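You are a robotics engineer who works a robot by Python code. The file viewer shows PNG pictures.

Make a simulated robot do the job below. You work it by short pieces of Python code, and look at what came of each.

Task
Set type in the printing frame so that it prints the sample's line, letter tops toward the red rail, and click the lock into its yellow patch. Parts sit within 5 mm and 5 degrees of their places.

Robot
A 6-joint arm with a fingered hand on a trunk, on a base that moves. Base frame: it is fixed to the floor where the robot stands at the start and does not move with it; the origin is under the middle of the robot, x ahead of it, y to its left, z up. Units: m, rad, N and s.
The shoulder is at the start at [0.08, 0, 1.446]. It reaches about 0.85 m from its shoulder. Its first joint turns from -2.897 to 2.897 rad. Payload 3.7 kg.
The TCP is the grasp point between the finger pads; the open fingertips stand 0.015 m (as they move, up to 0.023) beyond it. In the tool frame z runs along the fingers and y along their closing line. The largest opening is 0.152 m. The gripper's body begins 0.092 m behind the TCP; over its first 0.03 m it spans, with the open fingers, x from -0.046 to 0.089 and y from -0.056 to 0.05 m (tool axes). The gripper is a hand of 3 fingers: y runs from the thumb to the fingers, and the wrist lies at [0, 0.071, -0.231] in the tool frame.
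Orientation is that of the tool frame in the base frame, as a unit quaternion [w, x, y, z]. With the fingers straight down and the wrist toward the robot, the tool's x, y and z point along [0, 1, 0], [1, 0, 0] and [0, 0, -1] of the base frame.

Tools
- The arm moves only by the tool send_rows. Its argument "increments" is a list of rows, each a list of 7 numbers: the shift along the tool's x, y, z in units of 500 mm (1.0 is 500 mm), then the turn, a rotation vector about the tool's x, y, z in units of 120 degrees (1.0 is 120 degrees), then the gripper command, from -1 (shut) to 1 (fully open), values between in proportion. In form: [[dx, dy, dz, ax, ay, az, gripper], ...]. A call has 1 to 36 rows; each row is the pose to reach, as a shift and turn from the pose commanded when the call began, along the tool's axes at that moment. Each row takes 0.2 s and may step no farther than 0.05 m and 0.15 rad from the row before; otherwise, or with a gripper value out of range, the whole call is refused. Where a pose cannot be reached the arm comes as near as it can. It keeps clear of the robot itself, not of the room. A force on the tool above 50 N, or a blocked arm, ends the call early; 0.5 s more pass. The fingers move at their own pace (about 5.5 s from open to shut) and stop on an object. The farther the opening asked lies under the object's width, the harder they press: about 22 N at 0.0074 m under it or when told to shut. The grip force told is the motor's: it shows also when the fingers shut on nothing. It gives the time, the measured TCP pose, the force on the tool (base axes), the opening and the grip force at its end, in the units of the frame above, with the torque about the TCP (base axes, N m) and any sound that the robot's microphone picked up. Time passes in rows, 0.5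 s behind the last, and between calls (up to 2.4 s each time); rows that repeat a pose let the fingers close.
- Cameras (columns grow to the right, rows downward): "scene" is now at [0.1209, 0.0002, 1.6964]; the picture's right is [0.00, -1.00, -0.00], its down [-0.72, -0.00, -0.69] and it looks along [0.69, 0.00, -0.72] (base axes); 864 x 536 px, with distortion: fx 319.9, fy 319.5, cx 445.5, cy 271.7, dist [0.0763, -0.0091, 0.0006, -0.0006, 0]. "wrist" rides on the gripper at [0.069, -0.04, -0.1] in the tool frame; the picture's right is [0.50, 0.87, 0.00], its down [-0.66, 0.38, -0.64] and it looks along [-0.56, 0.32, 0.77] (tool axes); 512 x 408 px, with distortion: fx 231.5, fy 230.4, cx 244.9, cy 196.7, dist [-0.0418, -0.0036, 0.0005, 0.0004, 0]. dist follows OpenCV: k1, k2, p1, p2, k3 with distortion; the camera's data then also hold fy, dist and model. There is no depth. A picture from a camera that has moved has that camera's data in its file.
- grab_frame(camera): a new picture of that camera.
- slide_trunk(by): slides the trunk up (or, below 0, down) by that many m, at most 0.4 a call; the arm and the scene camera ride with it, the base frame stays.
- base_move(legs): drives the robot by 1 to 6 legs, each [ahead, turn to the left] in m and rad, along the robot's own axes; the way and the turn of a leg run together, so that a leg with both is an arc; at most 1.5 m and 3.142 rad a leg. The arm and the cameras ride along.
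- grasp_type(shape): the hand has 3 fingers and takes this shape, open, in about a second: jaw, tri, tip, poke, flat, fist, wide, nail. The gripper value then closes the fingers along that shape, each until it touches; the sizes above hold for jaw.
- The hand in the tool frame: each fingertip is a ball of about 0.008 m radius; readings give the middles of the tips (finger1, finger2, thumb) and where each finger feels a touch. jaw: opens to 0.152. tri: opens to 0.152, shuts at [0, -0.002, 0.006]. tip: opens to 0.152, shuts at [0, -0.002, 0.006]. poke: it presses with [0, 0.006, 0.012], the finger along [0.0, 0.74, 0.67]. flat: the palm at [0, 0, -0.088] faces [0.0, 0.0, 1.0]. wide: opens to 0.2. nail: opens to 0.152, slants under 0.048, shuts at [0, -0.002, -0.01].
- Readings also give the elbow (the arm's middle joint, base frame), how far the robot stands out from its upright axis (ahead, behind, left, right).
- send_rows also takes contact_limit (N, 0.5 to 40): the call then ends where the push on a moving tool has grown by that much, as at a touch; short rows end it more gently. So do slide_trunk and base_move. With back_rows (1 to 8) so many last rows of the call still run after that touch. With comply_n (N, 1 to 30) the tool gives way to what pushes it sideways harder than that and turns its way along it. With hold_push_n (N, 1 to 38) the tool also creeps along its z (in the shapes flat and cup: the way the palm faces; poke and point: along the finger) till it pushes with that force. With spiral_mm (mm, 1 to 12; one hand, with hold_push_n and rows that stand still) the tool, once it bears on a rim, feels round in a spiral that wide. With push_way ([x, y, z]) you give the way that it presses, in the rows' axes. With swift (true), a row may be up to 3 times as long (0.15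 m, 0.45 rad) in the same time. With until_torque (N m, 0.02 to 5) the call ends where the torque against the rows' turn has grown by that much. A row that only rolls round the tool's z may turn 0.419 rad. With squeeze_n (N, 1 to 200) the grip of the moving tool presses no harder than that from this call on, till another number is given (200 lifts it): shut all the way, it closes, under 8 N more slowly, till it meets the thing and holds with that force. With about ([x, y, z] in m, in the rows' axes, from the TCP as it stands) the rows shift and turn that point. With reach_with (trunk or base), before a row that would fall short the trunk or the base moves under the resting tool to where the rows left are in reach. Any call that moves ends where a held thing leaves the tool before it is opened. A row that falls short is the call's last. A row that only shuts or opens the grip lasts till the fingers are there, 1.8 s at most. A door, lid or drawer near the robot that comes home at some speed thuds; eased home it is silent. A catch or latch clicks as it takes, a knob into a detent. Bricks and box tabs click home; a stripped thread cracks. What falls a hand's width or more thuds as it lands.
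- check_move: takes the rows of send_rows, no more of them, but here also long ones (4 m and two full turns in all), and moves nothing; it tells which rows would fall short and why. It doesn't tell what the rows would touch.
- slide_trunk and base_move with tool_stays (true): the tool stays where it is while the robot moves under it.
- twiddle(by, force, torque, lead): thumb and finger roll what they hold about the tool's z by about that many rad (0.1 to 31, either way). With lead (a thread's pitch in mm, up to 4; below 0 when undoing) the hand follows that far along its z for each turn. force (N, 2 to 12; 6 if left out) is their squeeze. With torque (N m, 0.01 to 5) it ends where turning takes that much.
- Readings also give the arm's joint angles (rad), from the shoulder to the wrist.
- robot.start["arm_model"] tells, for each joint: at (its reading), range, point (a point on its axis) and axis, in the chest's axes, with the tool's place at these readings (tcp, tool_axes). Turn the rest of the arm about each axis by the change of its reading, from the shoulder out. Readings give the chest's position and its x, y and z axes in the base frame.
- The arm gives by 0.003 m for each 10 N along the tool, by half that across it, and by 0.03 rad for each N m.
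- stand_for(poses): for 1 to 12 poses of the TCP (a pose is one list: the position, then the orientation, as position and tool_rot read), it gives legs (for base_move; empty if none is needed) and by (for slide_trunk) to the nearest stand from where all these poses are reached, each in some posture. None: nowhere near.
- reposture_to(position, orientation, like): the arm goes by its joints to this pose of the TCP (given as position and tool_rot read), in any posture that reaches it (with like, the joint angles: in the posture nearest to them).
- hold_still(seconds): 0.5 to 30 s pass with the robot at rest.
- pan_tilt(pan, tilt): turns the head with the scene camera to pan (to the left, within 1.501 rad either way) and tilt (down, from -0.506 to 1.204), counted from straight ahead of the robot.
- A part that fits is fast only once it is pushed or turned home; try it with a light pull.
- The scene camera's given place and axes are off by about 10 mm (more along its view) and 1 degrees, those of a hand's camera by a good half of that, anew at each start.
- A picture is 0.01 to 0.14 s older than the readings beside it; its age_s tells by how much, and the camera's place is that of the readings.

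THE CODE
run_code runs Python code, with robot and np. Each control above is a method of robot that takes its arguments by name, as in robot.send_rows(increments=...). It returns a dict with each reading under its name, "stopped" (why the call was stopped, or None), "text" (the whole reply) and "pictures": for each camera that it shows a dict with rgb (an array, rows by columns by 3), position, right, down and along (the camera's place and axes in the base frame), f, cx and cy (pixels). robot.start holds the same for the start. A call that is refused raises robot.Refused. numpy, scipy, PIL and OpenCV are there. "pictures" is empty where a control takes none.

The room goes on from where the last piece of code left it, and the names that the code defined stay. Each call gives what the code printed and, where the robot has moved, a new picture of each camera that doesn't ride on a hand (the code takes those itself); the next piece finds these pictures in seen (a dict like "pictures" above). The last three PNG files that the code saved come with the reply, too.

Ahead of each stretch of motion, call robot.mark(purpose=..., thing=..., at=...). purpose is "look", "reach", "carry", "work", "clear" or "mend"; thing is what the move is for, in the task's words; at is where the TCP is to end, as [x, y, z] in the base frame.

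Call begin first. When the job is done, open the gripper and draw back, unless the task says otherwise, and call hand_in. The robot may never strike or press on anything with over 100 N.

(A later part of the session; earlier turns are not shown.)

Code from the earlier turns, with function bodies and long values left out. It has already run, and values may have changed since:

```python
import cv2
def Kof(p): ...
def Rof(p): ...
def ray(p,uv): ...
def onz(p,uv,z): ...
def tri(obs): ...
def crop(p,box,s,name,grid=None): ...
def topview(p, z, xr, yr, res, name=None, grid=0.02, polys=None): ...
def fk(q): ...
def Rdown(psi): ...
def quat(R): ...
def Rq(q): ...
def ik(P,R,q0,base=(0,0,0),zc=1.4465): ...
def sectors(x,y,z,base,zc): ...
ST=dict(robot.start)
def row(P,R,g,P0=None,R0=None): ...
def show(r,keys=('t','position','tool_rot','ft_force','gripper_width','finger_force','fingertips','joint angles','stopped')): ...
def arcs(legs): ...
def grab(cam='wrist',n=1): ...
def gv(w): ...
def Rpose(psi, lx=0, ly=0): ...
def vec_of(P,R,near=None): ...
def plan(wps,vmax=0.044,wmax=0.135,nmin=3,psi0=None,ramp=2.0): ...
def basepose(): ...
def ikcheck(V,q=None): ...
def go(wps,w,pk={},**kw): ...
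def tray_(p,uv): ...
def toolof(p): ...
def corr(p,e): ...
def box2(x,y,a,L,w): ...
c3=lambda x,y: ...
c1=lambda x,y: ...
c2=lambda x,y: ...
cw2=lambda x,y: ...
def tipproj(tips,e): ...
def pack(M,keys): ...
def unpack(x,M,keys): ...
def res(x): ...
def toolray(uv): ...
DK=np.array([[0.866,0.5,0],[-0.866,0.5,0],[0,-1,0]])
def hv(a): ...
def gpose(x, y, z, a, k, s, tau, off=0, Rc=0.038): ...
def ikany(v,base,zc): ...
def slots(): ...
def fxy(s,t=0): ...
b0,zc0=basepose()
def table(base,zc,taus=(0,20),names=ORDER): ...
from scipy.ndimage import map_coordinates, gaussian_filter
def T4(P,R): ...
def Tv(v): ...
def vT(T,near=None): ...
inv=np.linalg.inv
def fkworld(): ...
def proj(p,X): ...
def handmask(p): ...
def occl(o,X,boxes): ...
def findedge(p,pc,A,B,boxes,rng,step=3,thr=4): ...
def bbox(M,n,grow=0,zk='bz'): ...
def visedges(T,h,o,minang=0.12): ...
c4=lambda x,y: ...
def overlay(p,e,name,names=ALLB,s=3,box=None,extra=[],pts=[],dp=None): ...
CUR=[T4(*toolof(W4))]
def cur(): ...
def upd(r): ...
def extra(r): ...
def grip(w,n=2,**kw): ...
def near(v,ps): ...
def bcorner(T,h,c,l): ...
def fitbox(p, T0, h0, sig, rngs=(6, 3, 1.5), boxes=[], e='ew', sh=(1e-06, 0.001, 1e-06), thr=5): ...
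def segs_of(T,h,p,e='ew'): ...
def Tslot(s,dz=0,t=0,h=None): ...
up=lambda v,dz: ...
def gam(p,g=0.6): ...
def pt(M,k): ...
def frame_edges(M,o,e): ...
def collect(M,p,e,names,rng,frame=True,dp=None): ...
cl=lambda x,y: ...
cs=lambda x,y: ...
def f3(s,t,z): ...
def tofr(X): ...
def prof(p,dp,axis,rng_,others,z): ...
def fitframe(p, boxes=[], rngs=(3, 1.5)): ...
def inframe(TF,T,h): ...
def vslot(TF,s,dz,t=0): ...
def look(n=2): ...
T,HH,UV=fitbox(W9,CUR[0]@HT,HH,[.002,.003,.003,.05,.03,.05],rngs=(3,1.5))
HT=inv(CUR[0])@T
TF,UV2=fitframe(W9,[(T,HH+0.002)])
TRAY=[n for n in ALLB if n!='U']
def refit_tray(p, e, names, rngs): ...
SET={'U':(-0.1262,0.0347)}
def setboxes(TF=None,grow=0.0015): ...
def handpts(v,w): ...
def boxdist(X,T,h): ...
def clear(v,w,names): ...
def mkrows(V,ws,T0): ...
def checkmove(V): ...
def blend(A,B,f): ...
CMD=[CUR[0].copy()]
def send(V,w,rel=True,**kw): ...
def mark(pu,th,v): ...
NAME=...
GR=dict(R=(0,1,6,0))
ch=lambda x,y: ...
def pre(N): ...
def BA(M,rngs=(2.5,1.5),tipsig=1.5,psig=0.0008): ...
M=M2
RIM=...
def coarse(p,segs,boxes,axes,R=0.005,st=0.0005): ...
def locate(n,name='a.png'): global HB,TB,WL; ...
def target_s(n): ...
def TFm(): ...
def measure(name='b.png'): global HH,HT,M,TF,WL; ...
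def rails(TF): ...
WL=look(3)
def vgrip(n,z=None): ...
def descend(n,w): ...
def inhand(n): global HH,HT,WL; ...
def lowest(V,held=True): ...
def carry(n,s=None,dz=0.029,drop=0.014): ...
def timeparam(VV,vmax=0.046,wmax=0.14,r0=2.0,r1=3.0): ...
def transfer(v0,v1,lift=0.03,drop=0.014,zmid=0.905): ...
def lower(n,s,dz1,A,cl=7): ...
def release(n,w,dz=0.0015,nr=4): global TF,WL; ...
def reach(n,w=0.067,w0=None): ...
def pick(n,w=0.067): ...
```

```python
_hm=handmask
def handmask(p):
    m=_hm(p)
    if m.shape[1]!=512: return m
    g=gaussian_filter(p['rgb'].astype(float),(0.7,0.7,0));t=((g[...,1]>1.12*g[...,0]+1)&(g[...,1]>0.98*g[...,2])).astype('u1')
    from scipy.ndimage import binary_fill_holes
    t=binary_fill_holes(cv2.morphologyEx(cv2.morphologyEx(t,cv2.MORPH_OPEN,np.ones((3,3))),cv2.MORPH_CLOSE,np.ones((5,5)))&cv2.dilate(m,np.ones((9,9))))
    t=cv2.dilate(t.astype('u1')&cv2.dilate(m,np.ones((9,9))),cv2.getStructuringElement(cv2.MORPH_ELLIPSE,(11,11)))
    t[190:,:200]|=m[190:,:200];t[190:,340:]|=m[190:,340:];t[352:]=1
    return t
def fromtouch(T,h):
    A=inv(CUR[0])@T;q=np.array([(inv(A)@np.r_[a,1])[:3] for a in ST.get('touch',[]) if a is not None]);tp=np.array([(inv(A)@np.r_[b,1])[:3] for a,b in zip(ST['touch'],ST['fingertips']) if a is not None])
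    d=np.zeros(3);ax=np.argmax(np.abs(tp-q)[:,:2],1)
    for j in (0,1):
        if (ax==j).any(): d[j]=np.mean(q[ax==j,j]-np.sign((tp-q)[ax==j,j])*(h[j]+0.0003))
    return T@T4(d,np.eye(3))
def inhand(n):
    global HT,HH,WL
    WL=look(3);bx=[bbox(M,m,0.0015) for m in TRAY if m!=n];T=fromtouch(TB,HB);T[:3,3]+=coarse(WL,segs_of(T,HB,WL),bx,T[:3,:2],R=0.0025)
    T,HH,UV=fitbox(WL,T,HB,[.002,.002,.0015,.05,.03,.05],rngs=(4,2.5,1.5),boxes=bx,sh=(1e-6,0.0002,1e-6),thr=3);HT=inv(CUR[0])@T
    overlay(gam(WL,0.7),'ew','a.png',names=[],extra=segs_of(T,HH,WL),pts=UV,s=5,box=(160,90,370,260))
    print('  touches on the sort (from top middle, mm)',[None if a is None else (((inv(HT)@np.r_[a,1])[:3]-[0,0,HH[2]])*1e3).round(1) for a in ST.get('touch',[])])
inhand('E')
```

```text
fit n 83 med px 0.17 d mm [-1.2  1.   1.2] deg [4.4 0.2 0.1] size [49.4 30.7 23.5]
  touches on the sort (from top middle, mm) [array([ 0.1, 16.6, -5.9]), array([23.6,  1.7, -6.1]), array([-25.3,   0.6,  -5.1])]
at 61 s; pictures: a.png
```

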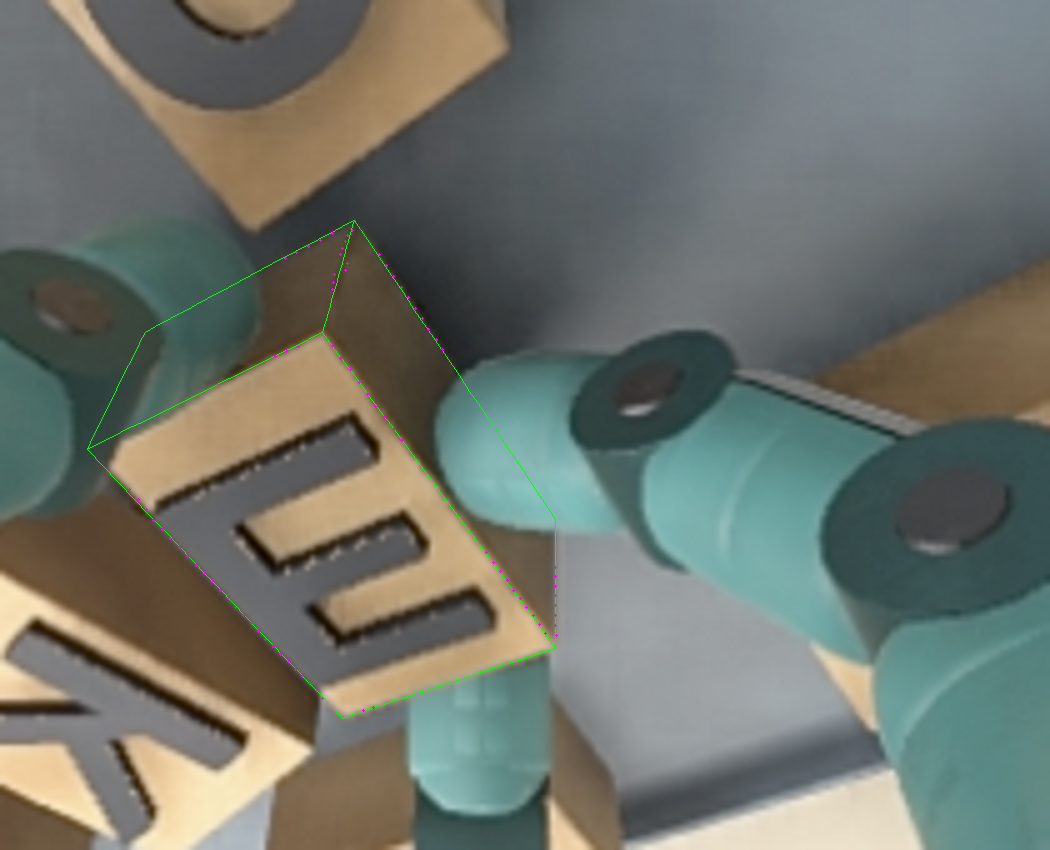

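```python
TRAY.remove('E');M['E'][3]=0.0305
sE=SET['R'][0]+SET['R'][1]/2+0.004+M['E'][3]/2
A=carry('E',sE,0.022,0.014)
```

```text
rows 31 lean [ 0.  8. 16. 25. 33. 38. 37. 26.  0.] ik err 0.0000 margins [2.41 1.01 0.49 2.11 0.05 0.25] max dq 0.22 yaw -143>44
  lowest [0.834 0.86  0.867 0.872 0.876 0.879 0.882 0.885 0.887 0.89  0.893 0.896 0.898 0.898 0.898 0.898 0.898 0.898 0.898 0.898 0.898 0.897 0.897 0.896 0.892 0.887
 0.882 0.876 0.87  0.861 0.853]
   every row is in reach
t 68.0 pos [0.7062, -0.0108, 0.8737] err mm/deg [-0.7  1.3 -0.6  0.1 -0.1 -0.2] F [0.2, -0.4, 0.1] w 0.0431 ff 10.1 stop None {'touch': [[-0.0023, -0.0018, 0.0052], [-0.0273, 0.0133, 0.0051], [-0.0032, -0.0313, 0.0051]]}
  fit n 82 med px 0.18 d mm [-0.2  0.2  0.1] deg [-0.6  0.1 -0.5] size [49.4 30.5 23.5]
  frame n 303 med 0.15 [ 0.2   0.05 -0.08 -0.25]
  frame coarse [-1.1 -1.8 -0. ]
  in frame: t 1.4 s -29.2 bottom 21.8 ypr [-0.3  0.  -0.7] faces -44.4 -14.0
  fit n 13 med px 0.08 d mm [ 0.   0.3 -0. ] deg [0. 0. 0.] size [49.7 33.7 23.6]
  in frame: t 0.0 s -68.2 bottom -0.0 ypr [0. 0. 0.] faces -85.0 -51.3
at 68 s; pictures: scene, b.png
```

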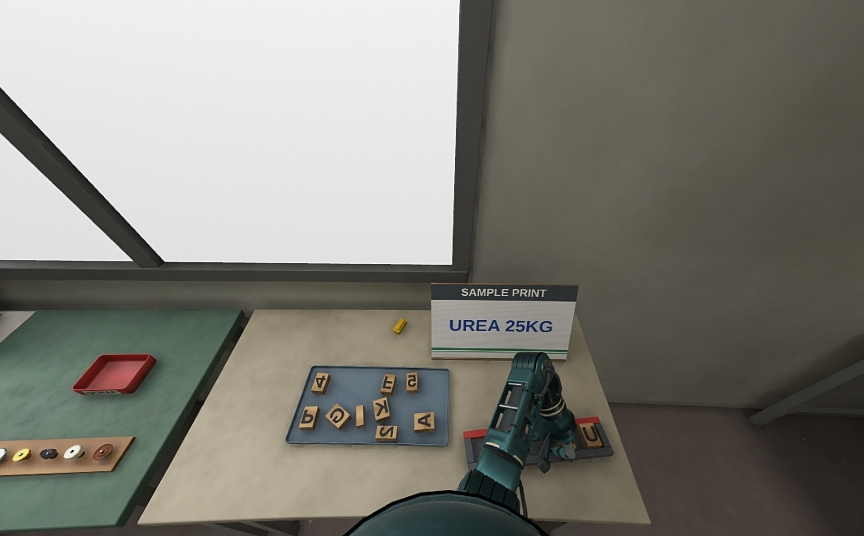

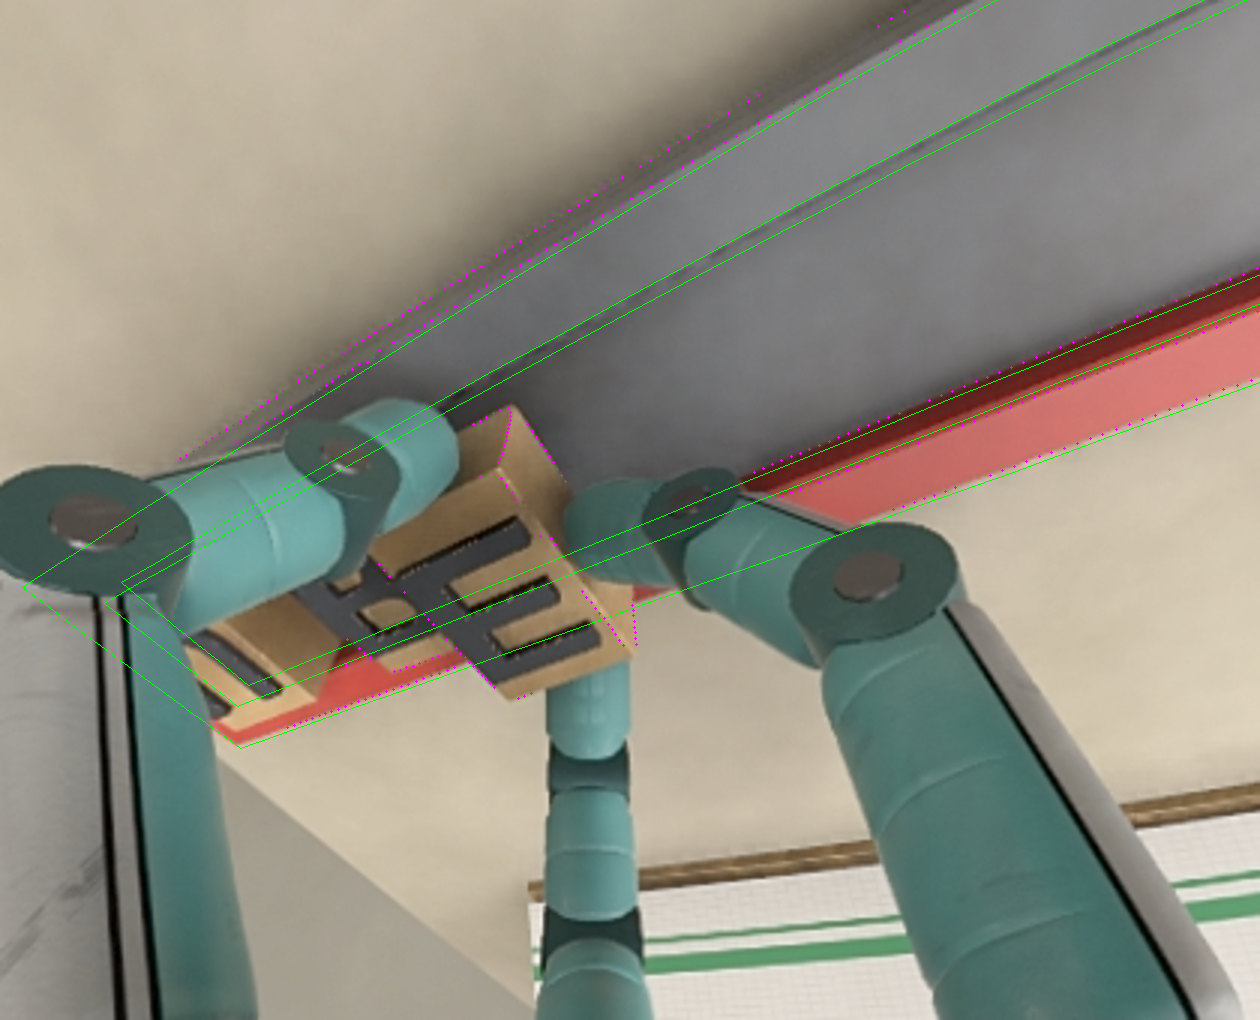

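```python
def dzrel(n,s,gap=0.0008):
    T=Tv(vslot(TF,s,0));k=GR[n][0]
    z=min((T@np.r_[DK[j]*0.039+[0,0,0.0167],1])[2] for j in range(3) if j!=k)-TF[2,3]
    return max(0.0005,0.0101+gap-z)
dz=dzrel('E',-0.03,0.0012);print(dz)
mark('carry',NAME['E'],vslot(TF,-0.058,dz))
V=np.array([vslot(TF,s,z) for s,z in ((-0.0295,0.018),(-0.030,0.0135),(-0.0305,0.009),(-0.032,dz+0.001),(-0.036,dz),(-0.041,dz),(-0.046,dz),(-0.051,dz),(-0.0555,dz),(-0.058,dz))])
r=send(V,0,contact_limit=8)
if not r['stopped']: SET['R']=(-0.058-0.01525-0.01685,0.0337)
A=measure()
if not r['stopped'] and A[2,3]-HH[2]<0.0075: release('E',0.067,0)
```

```text
0.005012164825449994
t 70.5 pos [0.7105, -0.0392, 0.8577] err mm/deg [ 0.6 -0.9  0.3  0.1  0.3 -0. ] F [-2.0, 0.4, -0.7] w 0.0434 ff 9.4 stop None {'touch': [[-0.0028, -0.0004, 0.0058], [-0.0274, 0.0111, 0.0041], [-0.003, -0.0308, 0.0051]]}
  fit n 91 med px 0.25 d mm [-0.3  0.4  0.6] deg [-1.  -0.1 -0.2] size [49.4 30.5 23.5]
  frame n 272 med 0.14 [-0.13 -0.03 -0.04 -0.24]
  frame coarse [-0.  -4.1 -0. ]
  in frame: t -0.6 s -56.1 bottom 5.9 ypr [-0.2 -0.2 -0.8] faces -71.3 -40.8
  fit n 24 med px 0.07 d mm [-0.2 -0.3 -0. ] deg [0.  0.  0.2] size [49.7 33.7 23.6]
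  in frame: t -0.2 s -90.4 bottom -0.0 ypr [0.2 0.  0. ] faces -107.3 -73.6
t 72.0 F [-0.4, -0.2, -0.4] w 0.0698 ff 0.1 stop None
  tips [[0.0348, 0.0192, 0.0068], [-0.0367, 0.0223, 0.0056], [-0.0004, -0.0444, 0.0057]] {'mean force': [-0.68, -0.17, 0.02]}
  tips [[0.0348, 0.0192, 0.0068], [-0.0367, 0.0223, 0.0056], [-0.0004, -0.0444, 0.0057]]
  frame n 269 med 0.12 [-1.01 -0.18 -0.08  0.62]
  fit n 92 med px 0.08 d mm [ 0.6 -1.2  0.2] deg [-0.8 -0.2  0.1] size [49.4 30.5 23.5]
  in frame: t 0.5 s -61.3 bottom -0.7 ypr [ 0.1 -0.2 -0.8] faces -76.5 -46.1
at 72 s; pictures: scene, b.png, c.png
```

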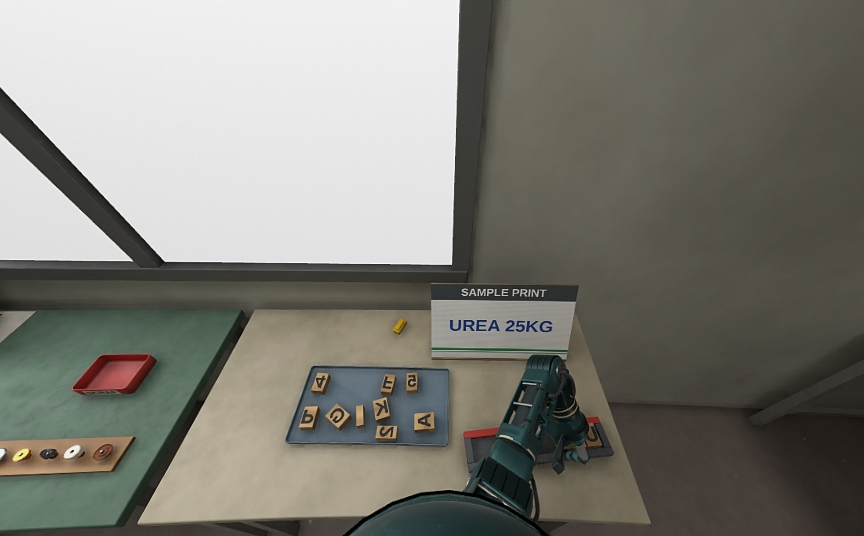

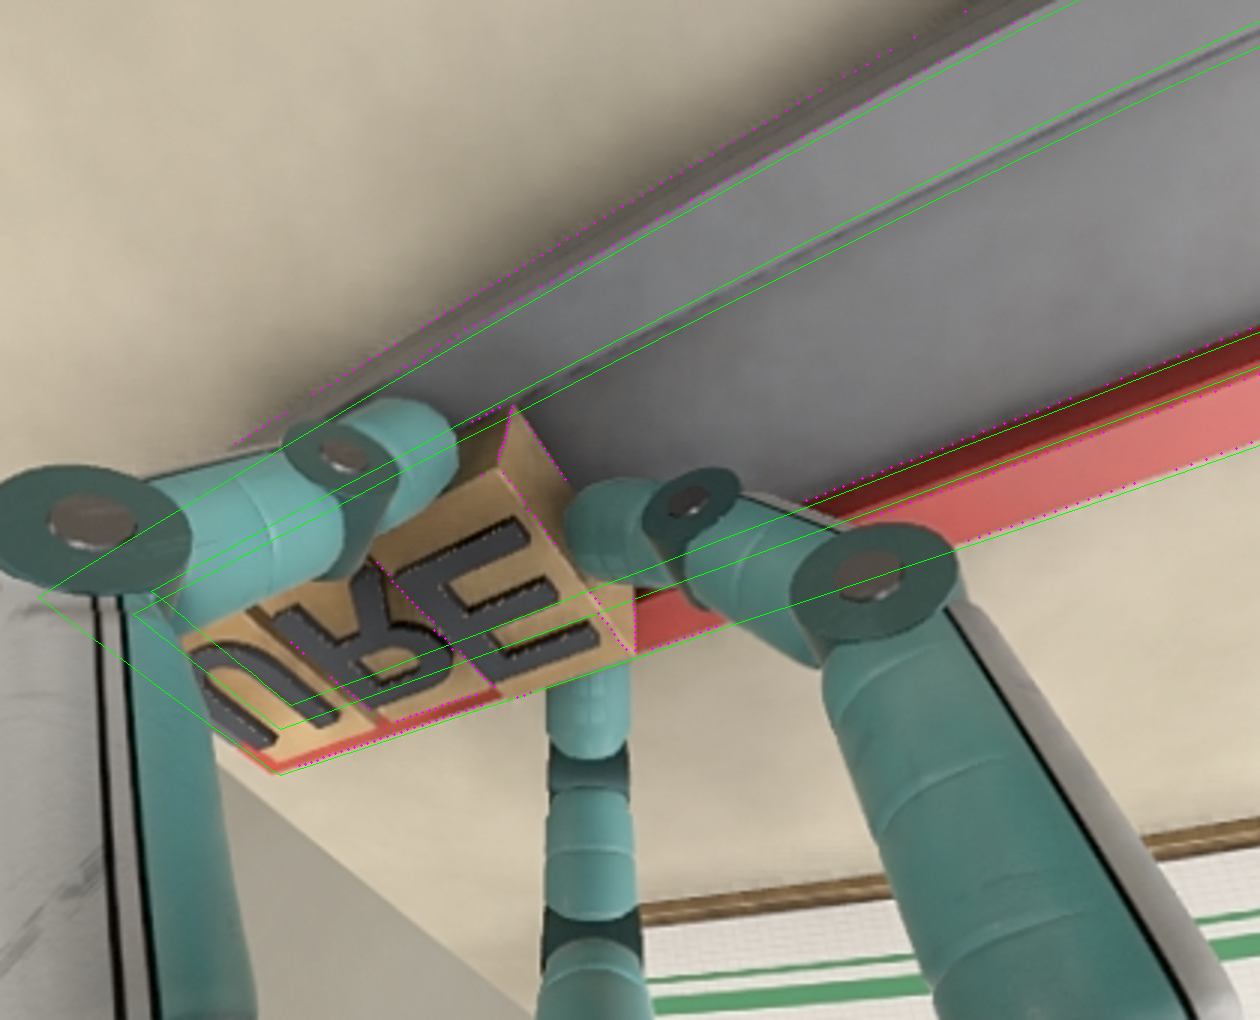

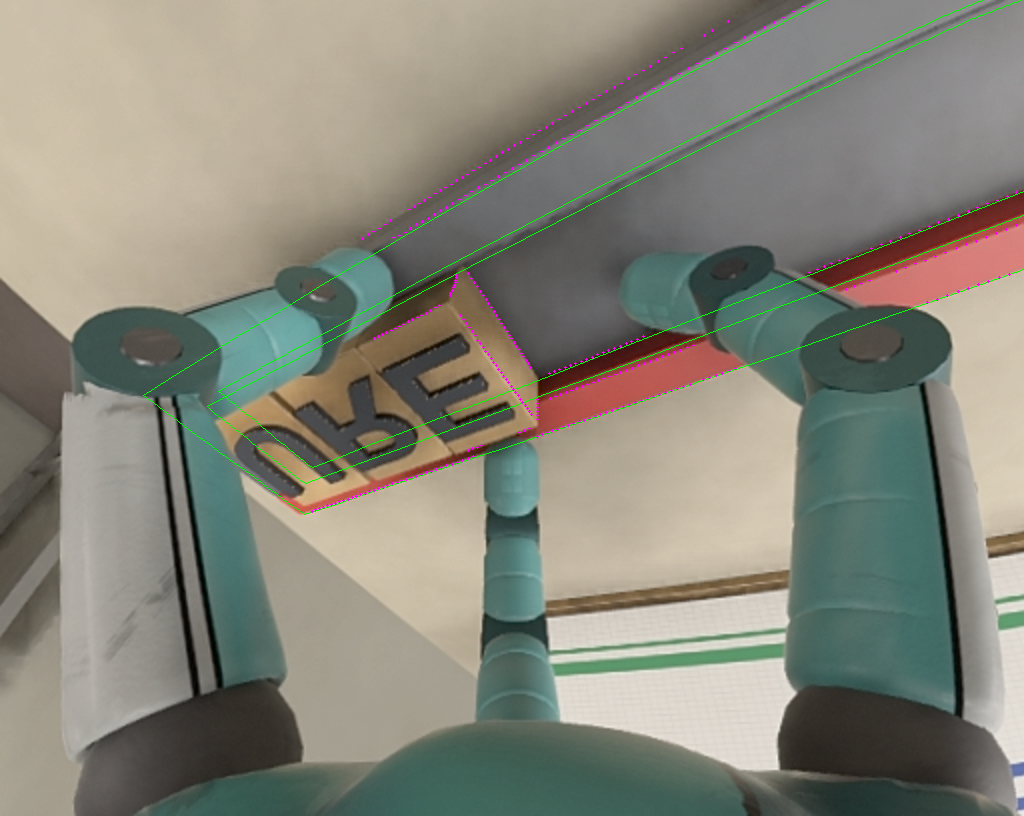

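```python
SET['E']=(-0.0600,0.0305);SET['R']=(-0.0922,0.0337)
def sweep(n,names):
    vg=vgrip(n);k=GR[n][0];o={}
    for w in (0.067,0.05,0.035,0.02,0.005):
        if GR[n][1]%2==0 and w>0.055: continue
        X=handpts(vg,w);X=X[X[:,4]==k]
        for m,b in [(m,bbox(M,m)) for m in names if m!=n]+[('rim%d'%i,b) for i,b in enumerate(RIM)]: o[m]=min(o.get(m,1),boxdist(X,*b).min())
    return {k:round(float(a)*1e3,1) for k,a in o.items() if a<0.008}
def test(n,g,w,ss,names,zc=zc0):
    GR[n]=g;vg=vgrip(n);f=lambda v:(lambda q,e:'j4 %.2f j6 %.2f j7 %.2f %s'%(q[3],q[5],q[6],'' if e<1e-3 else 'FAIL'))(*ikany(v,b0,zc))
    print(n,g,'yaw %d'%(vg[3]%360),clear(vg,w,names),'sweep',sweep(n,names),'|',f(vg),'|',f(up(vg,0.04)))
    Rc=0.0355 if g[1]%2 else (M[n][3]/2+0.006)/0.866
    for s in ss: print('    place',s,[f(gpose(*fxy(s),0.852+dz,M['fr'][2],*g,Rc)) for dz in (0,0.015,0.03)])
T_=list(TRAY)
test('A',(0,1,9,-0.0055),0.067,[-0.022],T_);T_.remove('A')
for g in ((0,2,0,-0.012),(0,2,0,0.012),(1,0,0,-0.014),(0,0,0,-0.014)): test('sp',g,0.034,[0.028],T_)
T_.remove('sp')
test('two',(0,1,12,-0.002),0.067,[0.056,0.03],T_);test('two',(0,1,12,-0.002),0.067,[0.056,0.03],T_,zc0+0.03);test('two',(1,1,12,-0.002),0.067,[0.056,0.03],T_);T_.remove('two')
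for g in ((0,2,0,-0.0135),(1,0,0,-0.0135)): test('five',g,0.045,[0.082],T_)
test('five',(1,1,12,-0.002),0.067,[0.062],T_);test('five',(0,1,12,-0.002),0.067,[0.062],T_)
T_.remove('five')
test('K',(0,2,0,-0.0115),0.052,[0.13,0.11],T_);test('K',(1,1,0,-0.002),0.067,[0.118,0.096],T_);T_.remove('K')
test('G',(1,1,0,-0.002),0.067,[0.15,0.136],T_);test('G',(0,2,0,-0.011),0.055,[0.15,0.136],T_)
```

```text
A (0, 1, 9, -0.0055) yaw 131 {'A': 3.2} sweep {'rim2': 2.5} | j4 1.53 j6 -1.57 j7 -1.87  | j4 1.69 j6 -1.69 j7 -1.96 
    place -0.022 ['j4 1.19 j6 -1.86 j7 -1.33 ', 'j4 1.26 j6 -1.91 j7 -1.36 ', 'j4 1.32 j6 -1.96 j7 -1.40 ']
sp (0, 2, 0, -0.012) yaw 138 {'sp': 4.9, 'K': 0.4, 'G': -3.4, 'rim2': 6.0} sweep {'rim2': -0.2} | j4 1.26 j6 -1.55 j7 -1.52  | j4 1.43 j6 -1.68 j7 -1.62 
    place 0.028 ['j4 1.76 j6 -1.00 j7 -2.72 ', 'j4 1.82 j6 -1.06 j7 -2.74 ', 'j4 1.87 j6 -1.11 j7 -2.76 ']
sp (0, 2, 0, 0.012) yaw 138 {'sp': -11.2, 'K': -1.4, 'G': -1.7} sweep {} | j4 1.15 j6 -1.50 j7 -1.52  | j4 1.33 j6 -1.63 j7 -1.62 
    place 0.028 ['j4 1.70 j6 -1.02 j7 -2.66 ', 'j4 1.76 j6 -1.07 j7 -2.68 ', 'j4 1.82 j6 -1.13 j7 -2.70 ']
sp (1, 0, 0, -0.014) yaw 78 {'sp': 4.9, 'K': -0.4, 'G': -8.0} sweep {} | j4 0.24 j6 -1.65 j7 -0.53  | j4 0.79 j6 -1.99 j7 -0.68 
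    place 0.028 ['j4 1.43 j6 -1.62 j7 -1.57 ', 'j4 1.49 j6 -1.66 j7 -1.60 ', 'j4 1.54 j6 -1.71 j7 -1.64 ']
sp (0, 0, 0, -0.014) yaw 318 {'sp': 4.9, 'K': -0.4, 'G': -8.0} sweep {} | j4 0.86 j6 -1.63 j7 1.18  | j4 1.09 j6 -1.78 j7 1.29 
    place 0.028 ['j4 0.81 j6 -2.01 j7 0.33 FAIL', 'j4 0.75 j6 -2.01 j7 0.34 FAIL', 'j4 0.68 j6 -2.01 j7 0.34 FAIL']
two (0, 1, 12, -0.002) yaw 125 {'two': 3.2} sweep {'rim2': 3.5} | j4 1.37 j6 -1.77 j7 -1.60  | j4 1.53 j6 -1.90 j7 -1.69 
    place 0.056 ['j4 1.37 j6 -2.00 j7 -1.26 ', 'j4 1.40 j6 -2.01 j7 -1.29 FAIL', 'j4 1.43 j6 -2.01 j7 -1.32 FAIL']
    place 0.03 ['j4 1.31 j6 -1.96 j7 -1.30 ', 'j4 1.37 j6 -2.01 j7 -1.33 ', 'j4 1.39 j6 -2.01 j7 -1.36 FAIL']
two (0, 1, 12, -0.002) yaw 125 {'two': 3.2} sweep {'rim2': 3.5} | j4 1.23 j6 -1.67 j7 -1.53  | j4 1.42 j6 -1.81 j7 -1.62 
    place 0.056 ['j4 1.24 j6 -1.90 j7 -1.20 ', 'j4 1.31 j6 -1.95 j7 -1.23 ', 'j4 1.37 j6 -2.00 j7 -1.26 ']
    place 0.03 ['j4 1.16 j6 -1.85 j7 -1.24 ', 'j4 1.24 j6 -1.91 j7 -1.27 ', 'j4 1.31 j6 -1.96 j7 -1.30 ']
two (1, 1, 12, -0.002) yaw 245 {'two': 3.2} sweep {'rim2': 3.5} | j4 1.59 j6 -1.30 j7 2.40  | j4 1.74 j6 -1.43 j7 2.47 
    place 0.056 ['j4 1.74 j6 -1.14 j7 2.89 ', 'j4 1.79 j6 -1.20 j7 2.91 ', 'j4 1.85 j6 -1.25 j7 2.93 ']
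    place 0.03 ['j4 1.67 j6 -1.16 j7 2.82 ', 'j4 1.73 j6 -1.21 j7 2.85 ', 'j4 1.79 j6 -1.27 j7 2.87 ']
five (0, 2, 0, -0.0135) yaw 131 {'five': 4.1} sweep {} | j4 1.19 j6 -1.38 j7 -1.69  | j4 1.37 j6 -1.50 j7 -1.80 
    place 0.082 ['j4 1.85 j6 -1.05 j7 -2.53 ', 'j4 1.91 j6 -1.10 j7 -2.56 ', 'j4 1.97 j6 -1.16 j7 -2.58 ']
five (1, 0, 0, -0.0135) yaw 71 {'five': 4.1, 'F': 6.3, 'rim0': 0.5} sweep {'rim0': -3.9} | j4 0.24 j6 -1.56 j7 -0.68 FAIL | j4 0.24 j6 -1.65 j7 -0.72 
    place 0.082 ['j4 1.50 j6 -1.73 j7 -1.47 ', 'j4 1.56 j6 -1.77 j7 -1.50 ', 'j4 1.62 j6 -1.81 j7 -1.54 ']
five (1, 1, 12, -0.002) yaw 161 {'five': 3.2, 'F': -3.2, 'rim0': 1.5} sweep {'F': -5.0} | j4 1.29 j6 -1.00 j7 -2.30  | j4 1.46 j6 -1.15 j7 -2.35 
    place 0.062 ['j4 1.75 j6 -1.14 j7 2.91 ', 'j4 1.81 j6 -1.19 j7 2.92 ', 'j4 1.86 j6 -1.25 j7 2.94 ']
five (0, 1, 12, -0.002) yaw 41 {'five': 3.2, 'F': -3.2, 'rim0': 1.5} sweep {'F': -5.0} | j4 0.24 j6 -1.67 j7 -0.44 FAIL | j4 0.60 j6 -1.95 j7 -0.47 
    place 0.062 ['j4 1.38 j6 -2.01 j7 -1.25 FAIL', 'j4 1.41 j6 -2.01 j7 -1.28 FAIL', 'j4 1.44 j6 -2.01 j7 -1.30 FAIL']
K (0, 2, 0, -0.0115) yaw 144 {'K': 3.8} sweep {} | j4 1.41 j6 -1.44 j7 -1.72  | j4 1.57 j6 -1.56 j7 -1.82 
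    place 0.13 ['j4 1.90 j6 -1.13 j7 -2.32 ', 'j4 1.96 j6 -1.18 j7 -2.35 ', 'j4 2.02 j6 -1.23 j7 -2.38 ']
    place 0.11 ['j4 1.88 j6 -1.09 j7 -2.41 ', 'j4 1.94 j6 -1.14 j7 -2.44 ', 'j4 2.00 j6 -1.19 j7 -2.47 ']
K (1, 1, 0, -0.002) yaw 174 {'K': 3.2, 'G': 5.2, 'F': -3.2} sweep {'G': 5.2} | j4 1.42 j6 -1.12 j7 -2.18  | j4 1.58 j6 -1.25 j7 -2.27 
    place 0.118 ['j4 1.89 j6 -0.95 j7 -3.00 ', 'j4 1.95 j6 -1.01 j7 -3.00 ', 'j4 2.00 j6 -1.06 j7 -3.00 FAIL']
    place 0.096 ['j4 1.86 j6 -0.95 j7 -3.00 FAIL', 'j4 1.92 j6 -1.00 j7 -3.00 FAIL', 'j4 1.98 j6 -1.06 j7 -3.00 FAIL']
G (1, 1, 0, -0.002) yaw 211 {'G': 3.2, 'rim2': -1.3} sweep {'rim2': -1.3} | j4 1.34 j6 -0.90 j7 -2.71  | j4 1.51 j6 -1.05 j7 -2.76 
    place 0.15 ['j4 1.91 j6 -0.96 j7 -2.82 ', 'j4 1.97 j6 -1.02 j7 -2.84 ', 'j4 2.03 j6 -1.08 j7 -2.85 ']
    place 0.136 ['j4 1.90 j6 -0.95 j7 -2.90 ', 'j4 1.96 j6 -1.01 j7 -2.91 ', 'j4 2.02 j6 -1.07 j7 -2.92 ']
G (0, 2, 0, -0.011) yaw 181 {'G': 3.9} sweep {} | j4 1.34 j6 -1.13 j7 -2.13  | j4 1.51 j6 -1.26 j7 -2.22 
    place 0.15 ['j4 1.91 j6 -1.17 j7 -2.23 ', 'j4 1.97 j6 -1.22 j7 -2.26 ', 'j4 2.03 j6 -1.27 j7 -2.29 ']
    place 0.136 ['j4 1.91 j6 -1.14 j7 -2.30 ', 'j4 1.96 j6 -1.19 j7 -2.33 ', 'j4 2.02 j6 -1.24 j7 -2.35 ']
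at 72 s; pictures: none, as the robot has not moved
```

```python
T_=[n for n in TRAY if n!='A']
for g in ((0,2,10,-0.016),(0,2,10,-0.018),(0,2,14,-0.0165)): test('sp',g,0.031,[0.028],T_)
for g in ((0,1,25,0),(0,1,32,0),(0,-1,22,0),(1,-1,22,0)): test('sp',g,0.067,[0.008] if g[1]==1 else [],T_)
GR['A']=(0,1,9,-0.0055);ZG=0.8402
reach('A');pick('A')
```

```text
sp (0, 2, 10, -0.016) yaw 138 {'sp': 3.6, 'K': 0.4, 'G': -2.2, 'rim2': 7.5} sweep {'rim2': 3.4} | j4 1.10 j6 -1.60 j7 -1.62  | j4 1.28 j6 -1.74 j7 -1.72 
    place 0.028 ['j4 1.68 j6 -1.17 j7 -2.70 ', 'j4 1.74 j6 -1.22 j7 -2.72 ', 'j4 1.79 j6 -1.27 j7 -2.74 ']
sp (0, 2, 10, -0.018) yaw 138 {'sp': 3.6, 'K': 0.6, 'G': -1.2, 'rim2': 6.0} sweep {'rim2': 3.0} | j4 1.11 j6 -1.61 j7 -1.62  | j4 1.29 j6 -1.74 j7 -1.72 
    place 0.028 ['j4 1.69 j6 -1.17 j7 -2.70 ', 'j4 1.74 j6 -1.22 j7 -2.73 ', 'j4 1.80 j6 -1.27 j7 -2.75 ']
sp (0, 2, 14, -0.0165) yaw 138 {'sp': 3.6, 'K': -0.2, 'G': -2.7} sweep {'rim2': 6.2} | j4 1.00 j6 -1.61 j7 -1.65  | j4 1.20 j6 -1.75 j7 -1.75 
    place 0.028 ['j4 1.63 j6 -1.23 j7 -2.69 ', 'j4 1.69 j6 -1.28 j7 -2.72 ', 'j4 1.75 j6 -1.33 j7 -2.74 ']
sp (0, 1, 25, 0) yaw 48 {'sp': 3.2} sweep {'G': -2.9} | j4 0.81 j6 -1.92 j7 -0.45  | j4 0.88 j6 -2.01 j7 -0.45 FAIL
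    place 0.008 ['j4 0.99 j6 -1.90 j7 -1.46 ', 'j4 1.07 j6 -1.96 j7 -1.49 ', 'j4 1.12 j6 -2.01 j7 -1.51 FAIL']
sp (0, 1, 32, 0) yaw 48 {'sp': 3.2} sweep {'G': 0.3} | j4 0.80 j6 -1.89 j7 -0.55  | j4 0.92 j6 -2.01 j7 -0.53 FAIL
    place 0.008 ['j4 0.77 j6 -1.85 j7 -1.51 ', 'j4 0.87 j6 -1.93 j7 -1.53 ', 'j4 0.96 j6 -2.00 j7 -1.56 ']
sp (0, -1, 22, 0) yaw 228 {'sp': 3.2, 'K': 6.8} sweep {'K': -1.4} | j4 1.37 j6 -1.05 j7 3.00 FAIL | j4 1.52 j6 -1.20 j7 3.00 FAIL
sp (1, -1, 22, 0) yaw 348 {'sp': 3.2, 'K': 6.8} sweep {'K': -1.4} | j4 0.50 j6 -1.75 j7 1.01  | j4 0.86 j6 -2.00 j7 1.07 
  clearance {'A': 3.2}
  rows 15 lean [0. 0. 0. 0. 0. 0. 0. 0. 0.] ik err 0.0000 margins [2.34 1.21 0.83 2.08 0.16 1.05] max dq 0.12 yaw 44>131
  lowest [0.849 0.871 0.876 0.88  0.883 0.884 0.885 0.884 0.883 0.882 0.88  0.877 0.874 0.865 0.858]
   every row is in reach
t 75.5 pos [0.6886, 0.2769, 0.8773] err mm/deg [ 0.5  1.3  0.  -0.1 -0.   0.2] F [-0.1, 0.1, 0.6] w 0.067 ff 0.0 stop None {}
  fit n 50 med px 0.06 d mm [ 0.2 -0.  -0.1] deg [-0. -0.  0.] size [49.4 38.7 23.5]
   A coarse [-0.6817  0.8862  0.    ] [  0.7104   0.2822 101.0072   0.0387] top 0.8457
t 76.6 pos [0.6873, 0.2779, 0.8491] err mm/deg [ 0.1  0.1 -0.6 -0.1 -0.  -0.2] F [-0.3, -0.6, 0.3] w 0.067 ff 0.0 stop None {}
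t 79.2 F [-0.4, 0.4, 0.4] w 0.0413 ff 9.9 stop None
  tips [[0.003, 0.0023, 0.0038], [-0.0302, 0.0178, 0.0058], [0.0, -0.036, 0.0057]] {'mean force': [0.15, 0.24, 0.28], 'touch': [[-0.0017, -0.0008, 0.0034], [-0.0279, 0.0124, 0.0062], [-0.0033, -0.0315, 0.0062]]}
  fit n 83 med px 0.18 d mm [-0.4  0.1  0.7] deg [ 2.5 -1.2 -0.1] size [49.4 38.5 23.5]
  touches on the sort (from top middle, mm) [array([-0.2, 20. , -1.2]), array([24.2,  4.3, -6.3]), array([-26.1,   3.7,  -5.1])]
at 79 s; pictures: scene, b.png, a.png
```

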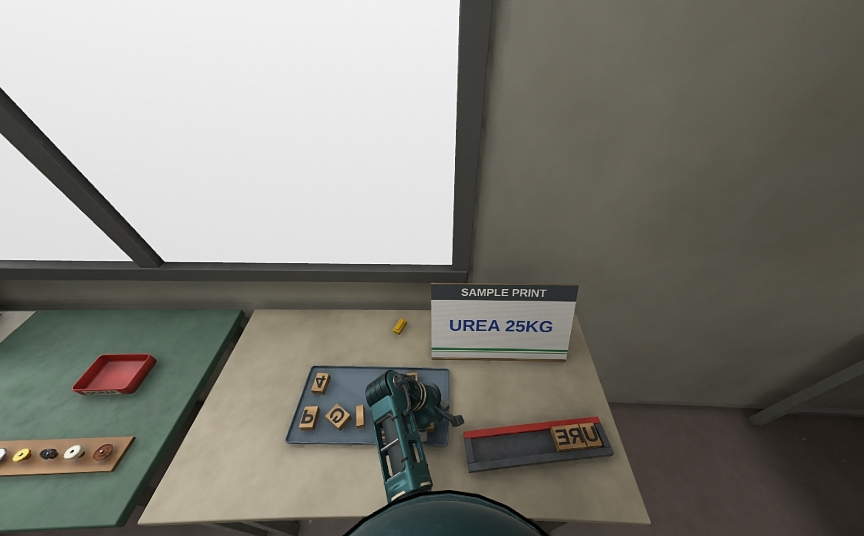

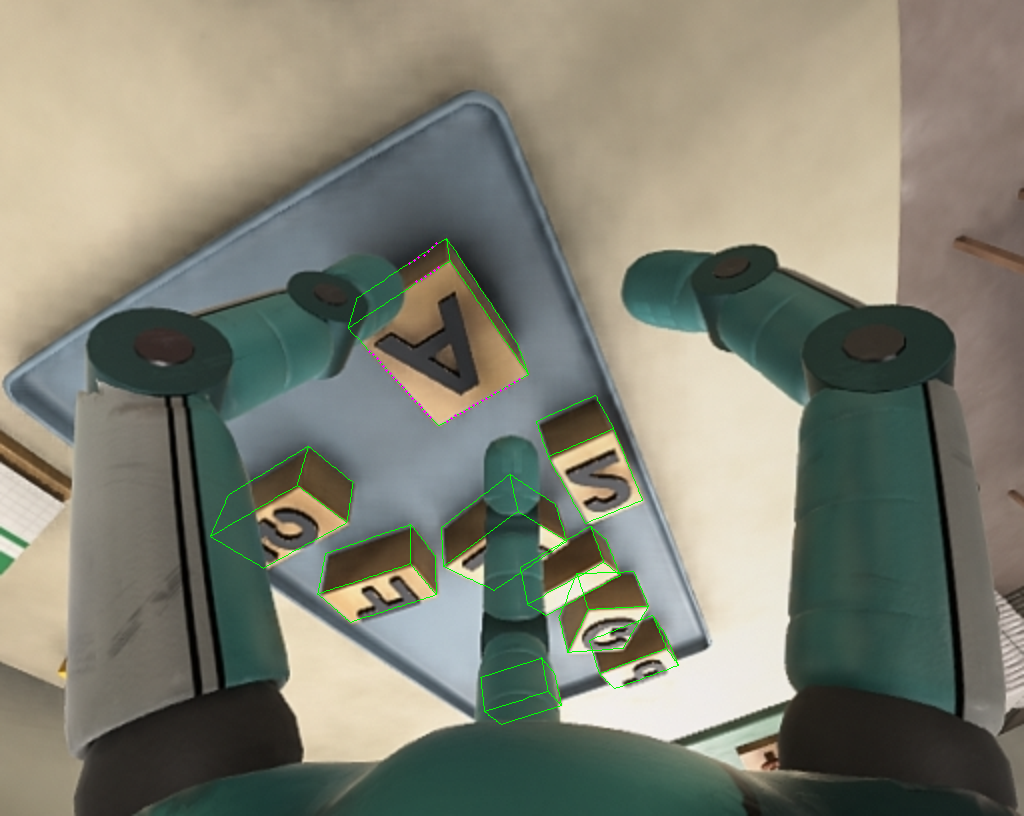

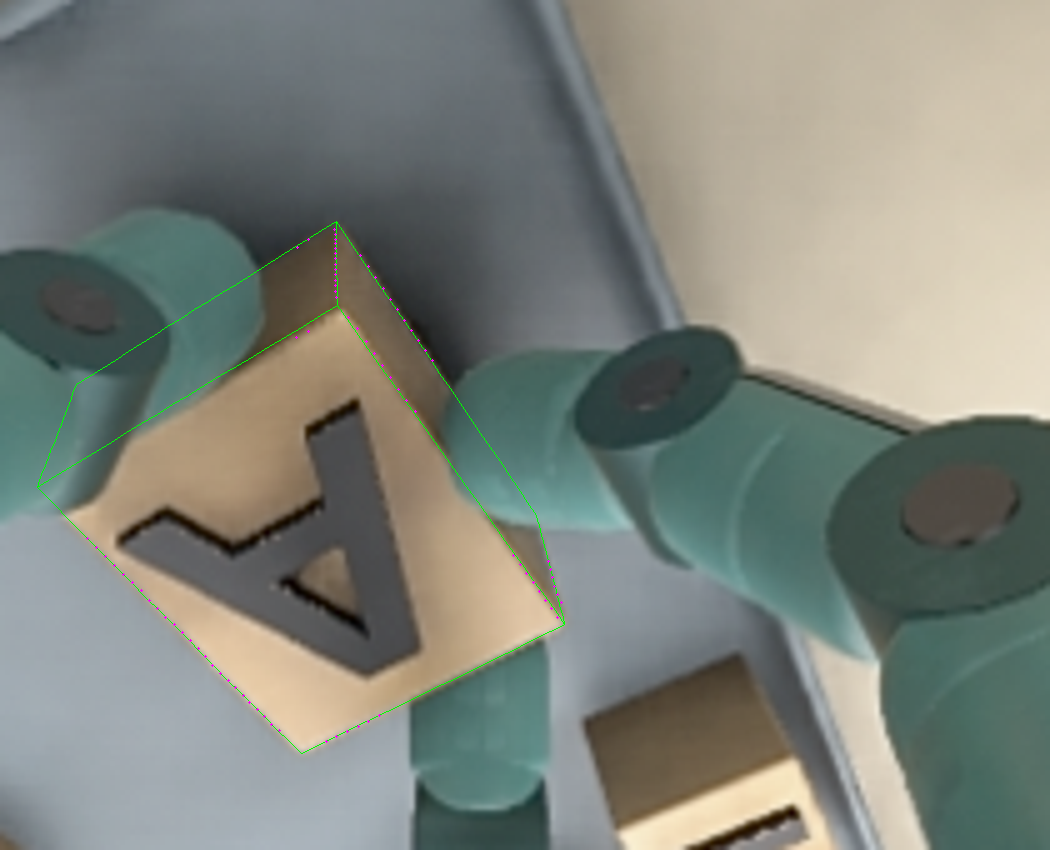

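```python
def scene_line(p=None,name=None):
    p=p or grab('scene',4);pc=corr(p,M['es']);xs=np.arange(-0.19,0.19,0.0002)
    def pr(ts,z):
        acc=0
        for t in ts:
            uv=proj(pc,[f3(x,t,z) for x in xs]);acc=acc+np.stack([map_coordinates(p['rgb'][...,j].astype(float),[uv[:,1],uv[:,0]],order=1) for j in range(3)],1)/len(ts)
        return acc
    def cross(a,th): return [round(float(xs[i])*1e3,1) for i in np.where(np.diff((a>th).astype(int)))[0]]
    a=pr(np.linspace(0.031,0.037,5),M['fz'][2]);a=a[:,0]-a[:,1];print('  red rail ends',cross(a,(a.max()+12)/2))
    a=pr(np.linspace(-0.022,-0.018,5),M['fz'][1]+0.0235);a=a[:,0]-0.6*a[:,2];a[np.abs(xs)>0.168]=0;print('  wood',cross(a,np.percentile(a,95)*0.6))
    if name: topview(pc,M['fz'][1]+0.0235,(0.60,0.80),(-0.2,0.2),0.0003,name)
    return p
def measure(name='b.png'):
    global HH,HT,TF,WL,M,NB
    WL=look(2);sb=setboxes();T=CUR[0]@HT;T[:3,3]+=coarse(WL,segs_of(T,HH,WL),sb,T[:3,:2],R=0.001)
    T,HH,UV=fitbox(WL,T,HH,[.002,.002,.001,.05,.01,.05],rngs=(3,1.5),boxes=sb+rails(TFm()),sh=(1e-6,0.0002,1e-6),thr=3);HT=inv(CUR[0])@T
    bx=[(T,HH+0.002)];Mk=M;M=dict(M);o=corr(WL,M['ew'])['position']
    sg=[(pt(M,a),pt(M,b)) for a,b in frame_edges(M,o,'ew') if a[0]!='pa']
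    d=coarse(WL,sg,bx+setboxes(),TFm()[:3,:2]*[1,0],R=0.004);M['fr']=M['fr']+[d[0],d[1],0]
    try: TF,UV2=fitframe(WL,bx+setboxes(),rngs=(2.5,1.5))
    finally: M=Mk
    print('  frame coarse',(d*1e3).round(1));A=inframe(TF,T,HH);pts=[UV,UV2]
    sb=setboxes(TF);Tn,hn=setboxes(TF,0)[-1];ob=bx+sb[:-1]+rails(TF);ex=[]
    try:
        Tn[:3,3]+=coarse(WL,segs_of(Tn,hn,WL),ob,Tn[:3,:2]*[0,1],R=0.003)
        Tn,hn,UV3=fitbox(WL,Tn,hn,[.0005,.002,.0002,.001,.001,.01],rngs=(2.5,1.5),boxes=ob,sh=(1e-6,1e-5,1e-6));NB=inframe(TF,Tn,hn);pts.append(UV3);ex=segs_of(Tn,hn,WL)
    except Exception as e: print('  neighbour not seen')
    overlay(gam(WL,0.7),'ew',name,names=[],pts=np.concatenate(pts),s=3,box=(60,0,480,340),extra=ex);return A
scene_line(name='c.png')
TRAY.remove('A');sA=target_s('A');print(sA)
A=carry('A',sA+0.001,0.028,0.010)
```

```text
red rail ends [-173.4, 172.4]
  wood [-148.0, -111.6, -111.4, -39.0]
  gap 2.3
-0.02313934016883196
  rows 15 lean [0. 1. 2. 3. 4. 4. 5. 6. 4.] ik err 0.0000 margins [2.35 1.2  0.76 2.15 0.05 1.06] max dq 0.13 yaw 131>43
  lowest [0.833 0.861 0.872 0.879 0.885 0.889 0.891 0.892 0.891 0.89  0.886 0.881 0.873 0.863 0.859]
   every row is in reach
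t 82.7 pos [0.7014, -0.0011, 0.8872] err mm/deg [ 0.7 -0.6  2.   0.1  0.3 -0.3] F [0.4, -0.4, -0.2] w 0.0416 ff 9.7 stop None {'touch': [[-0.0015, -0.0006, 0.0025], [-0.0264, 0.0133, 0.0062], [-0.003, -0.0312, 0.0061]]}
  fit n 81 med px 0.14 d mm [ 0.  -0.1 -0.4] deg [ 2.2  0.3 -0.2] size [49.4 38.7 23.5]
  frame n 334 med 0.12 [ 0.33 -0.17 -0.03 -0.82]
  frame coarse [-0.5 -0.1  0. ]
  in frame: t 0.9 s -22.7 bottom 30.4 ypr [-0.2 -0.1  2.4] faces -42.0 -3.3
  fit n 4 med px 0.05 d mm [0. 0. 0.] deg [-0. -0.  0.] size [49.7 30.5 23.6]
  in frame: t 0.0 s -59.5 bottom 0.0 ypr [ 0. -0. -0.] faces -74.7 -44.2
at 83 s; pictures: scene, c.png, b.png
```

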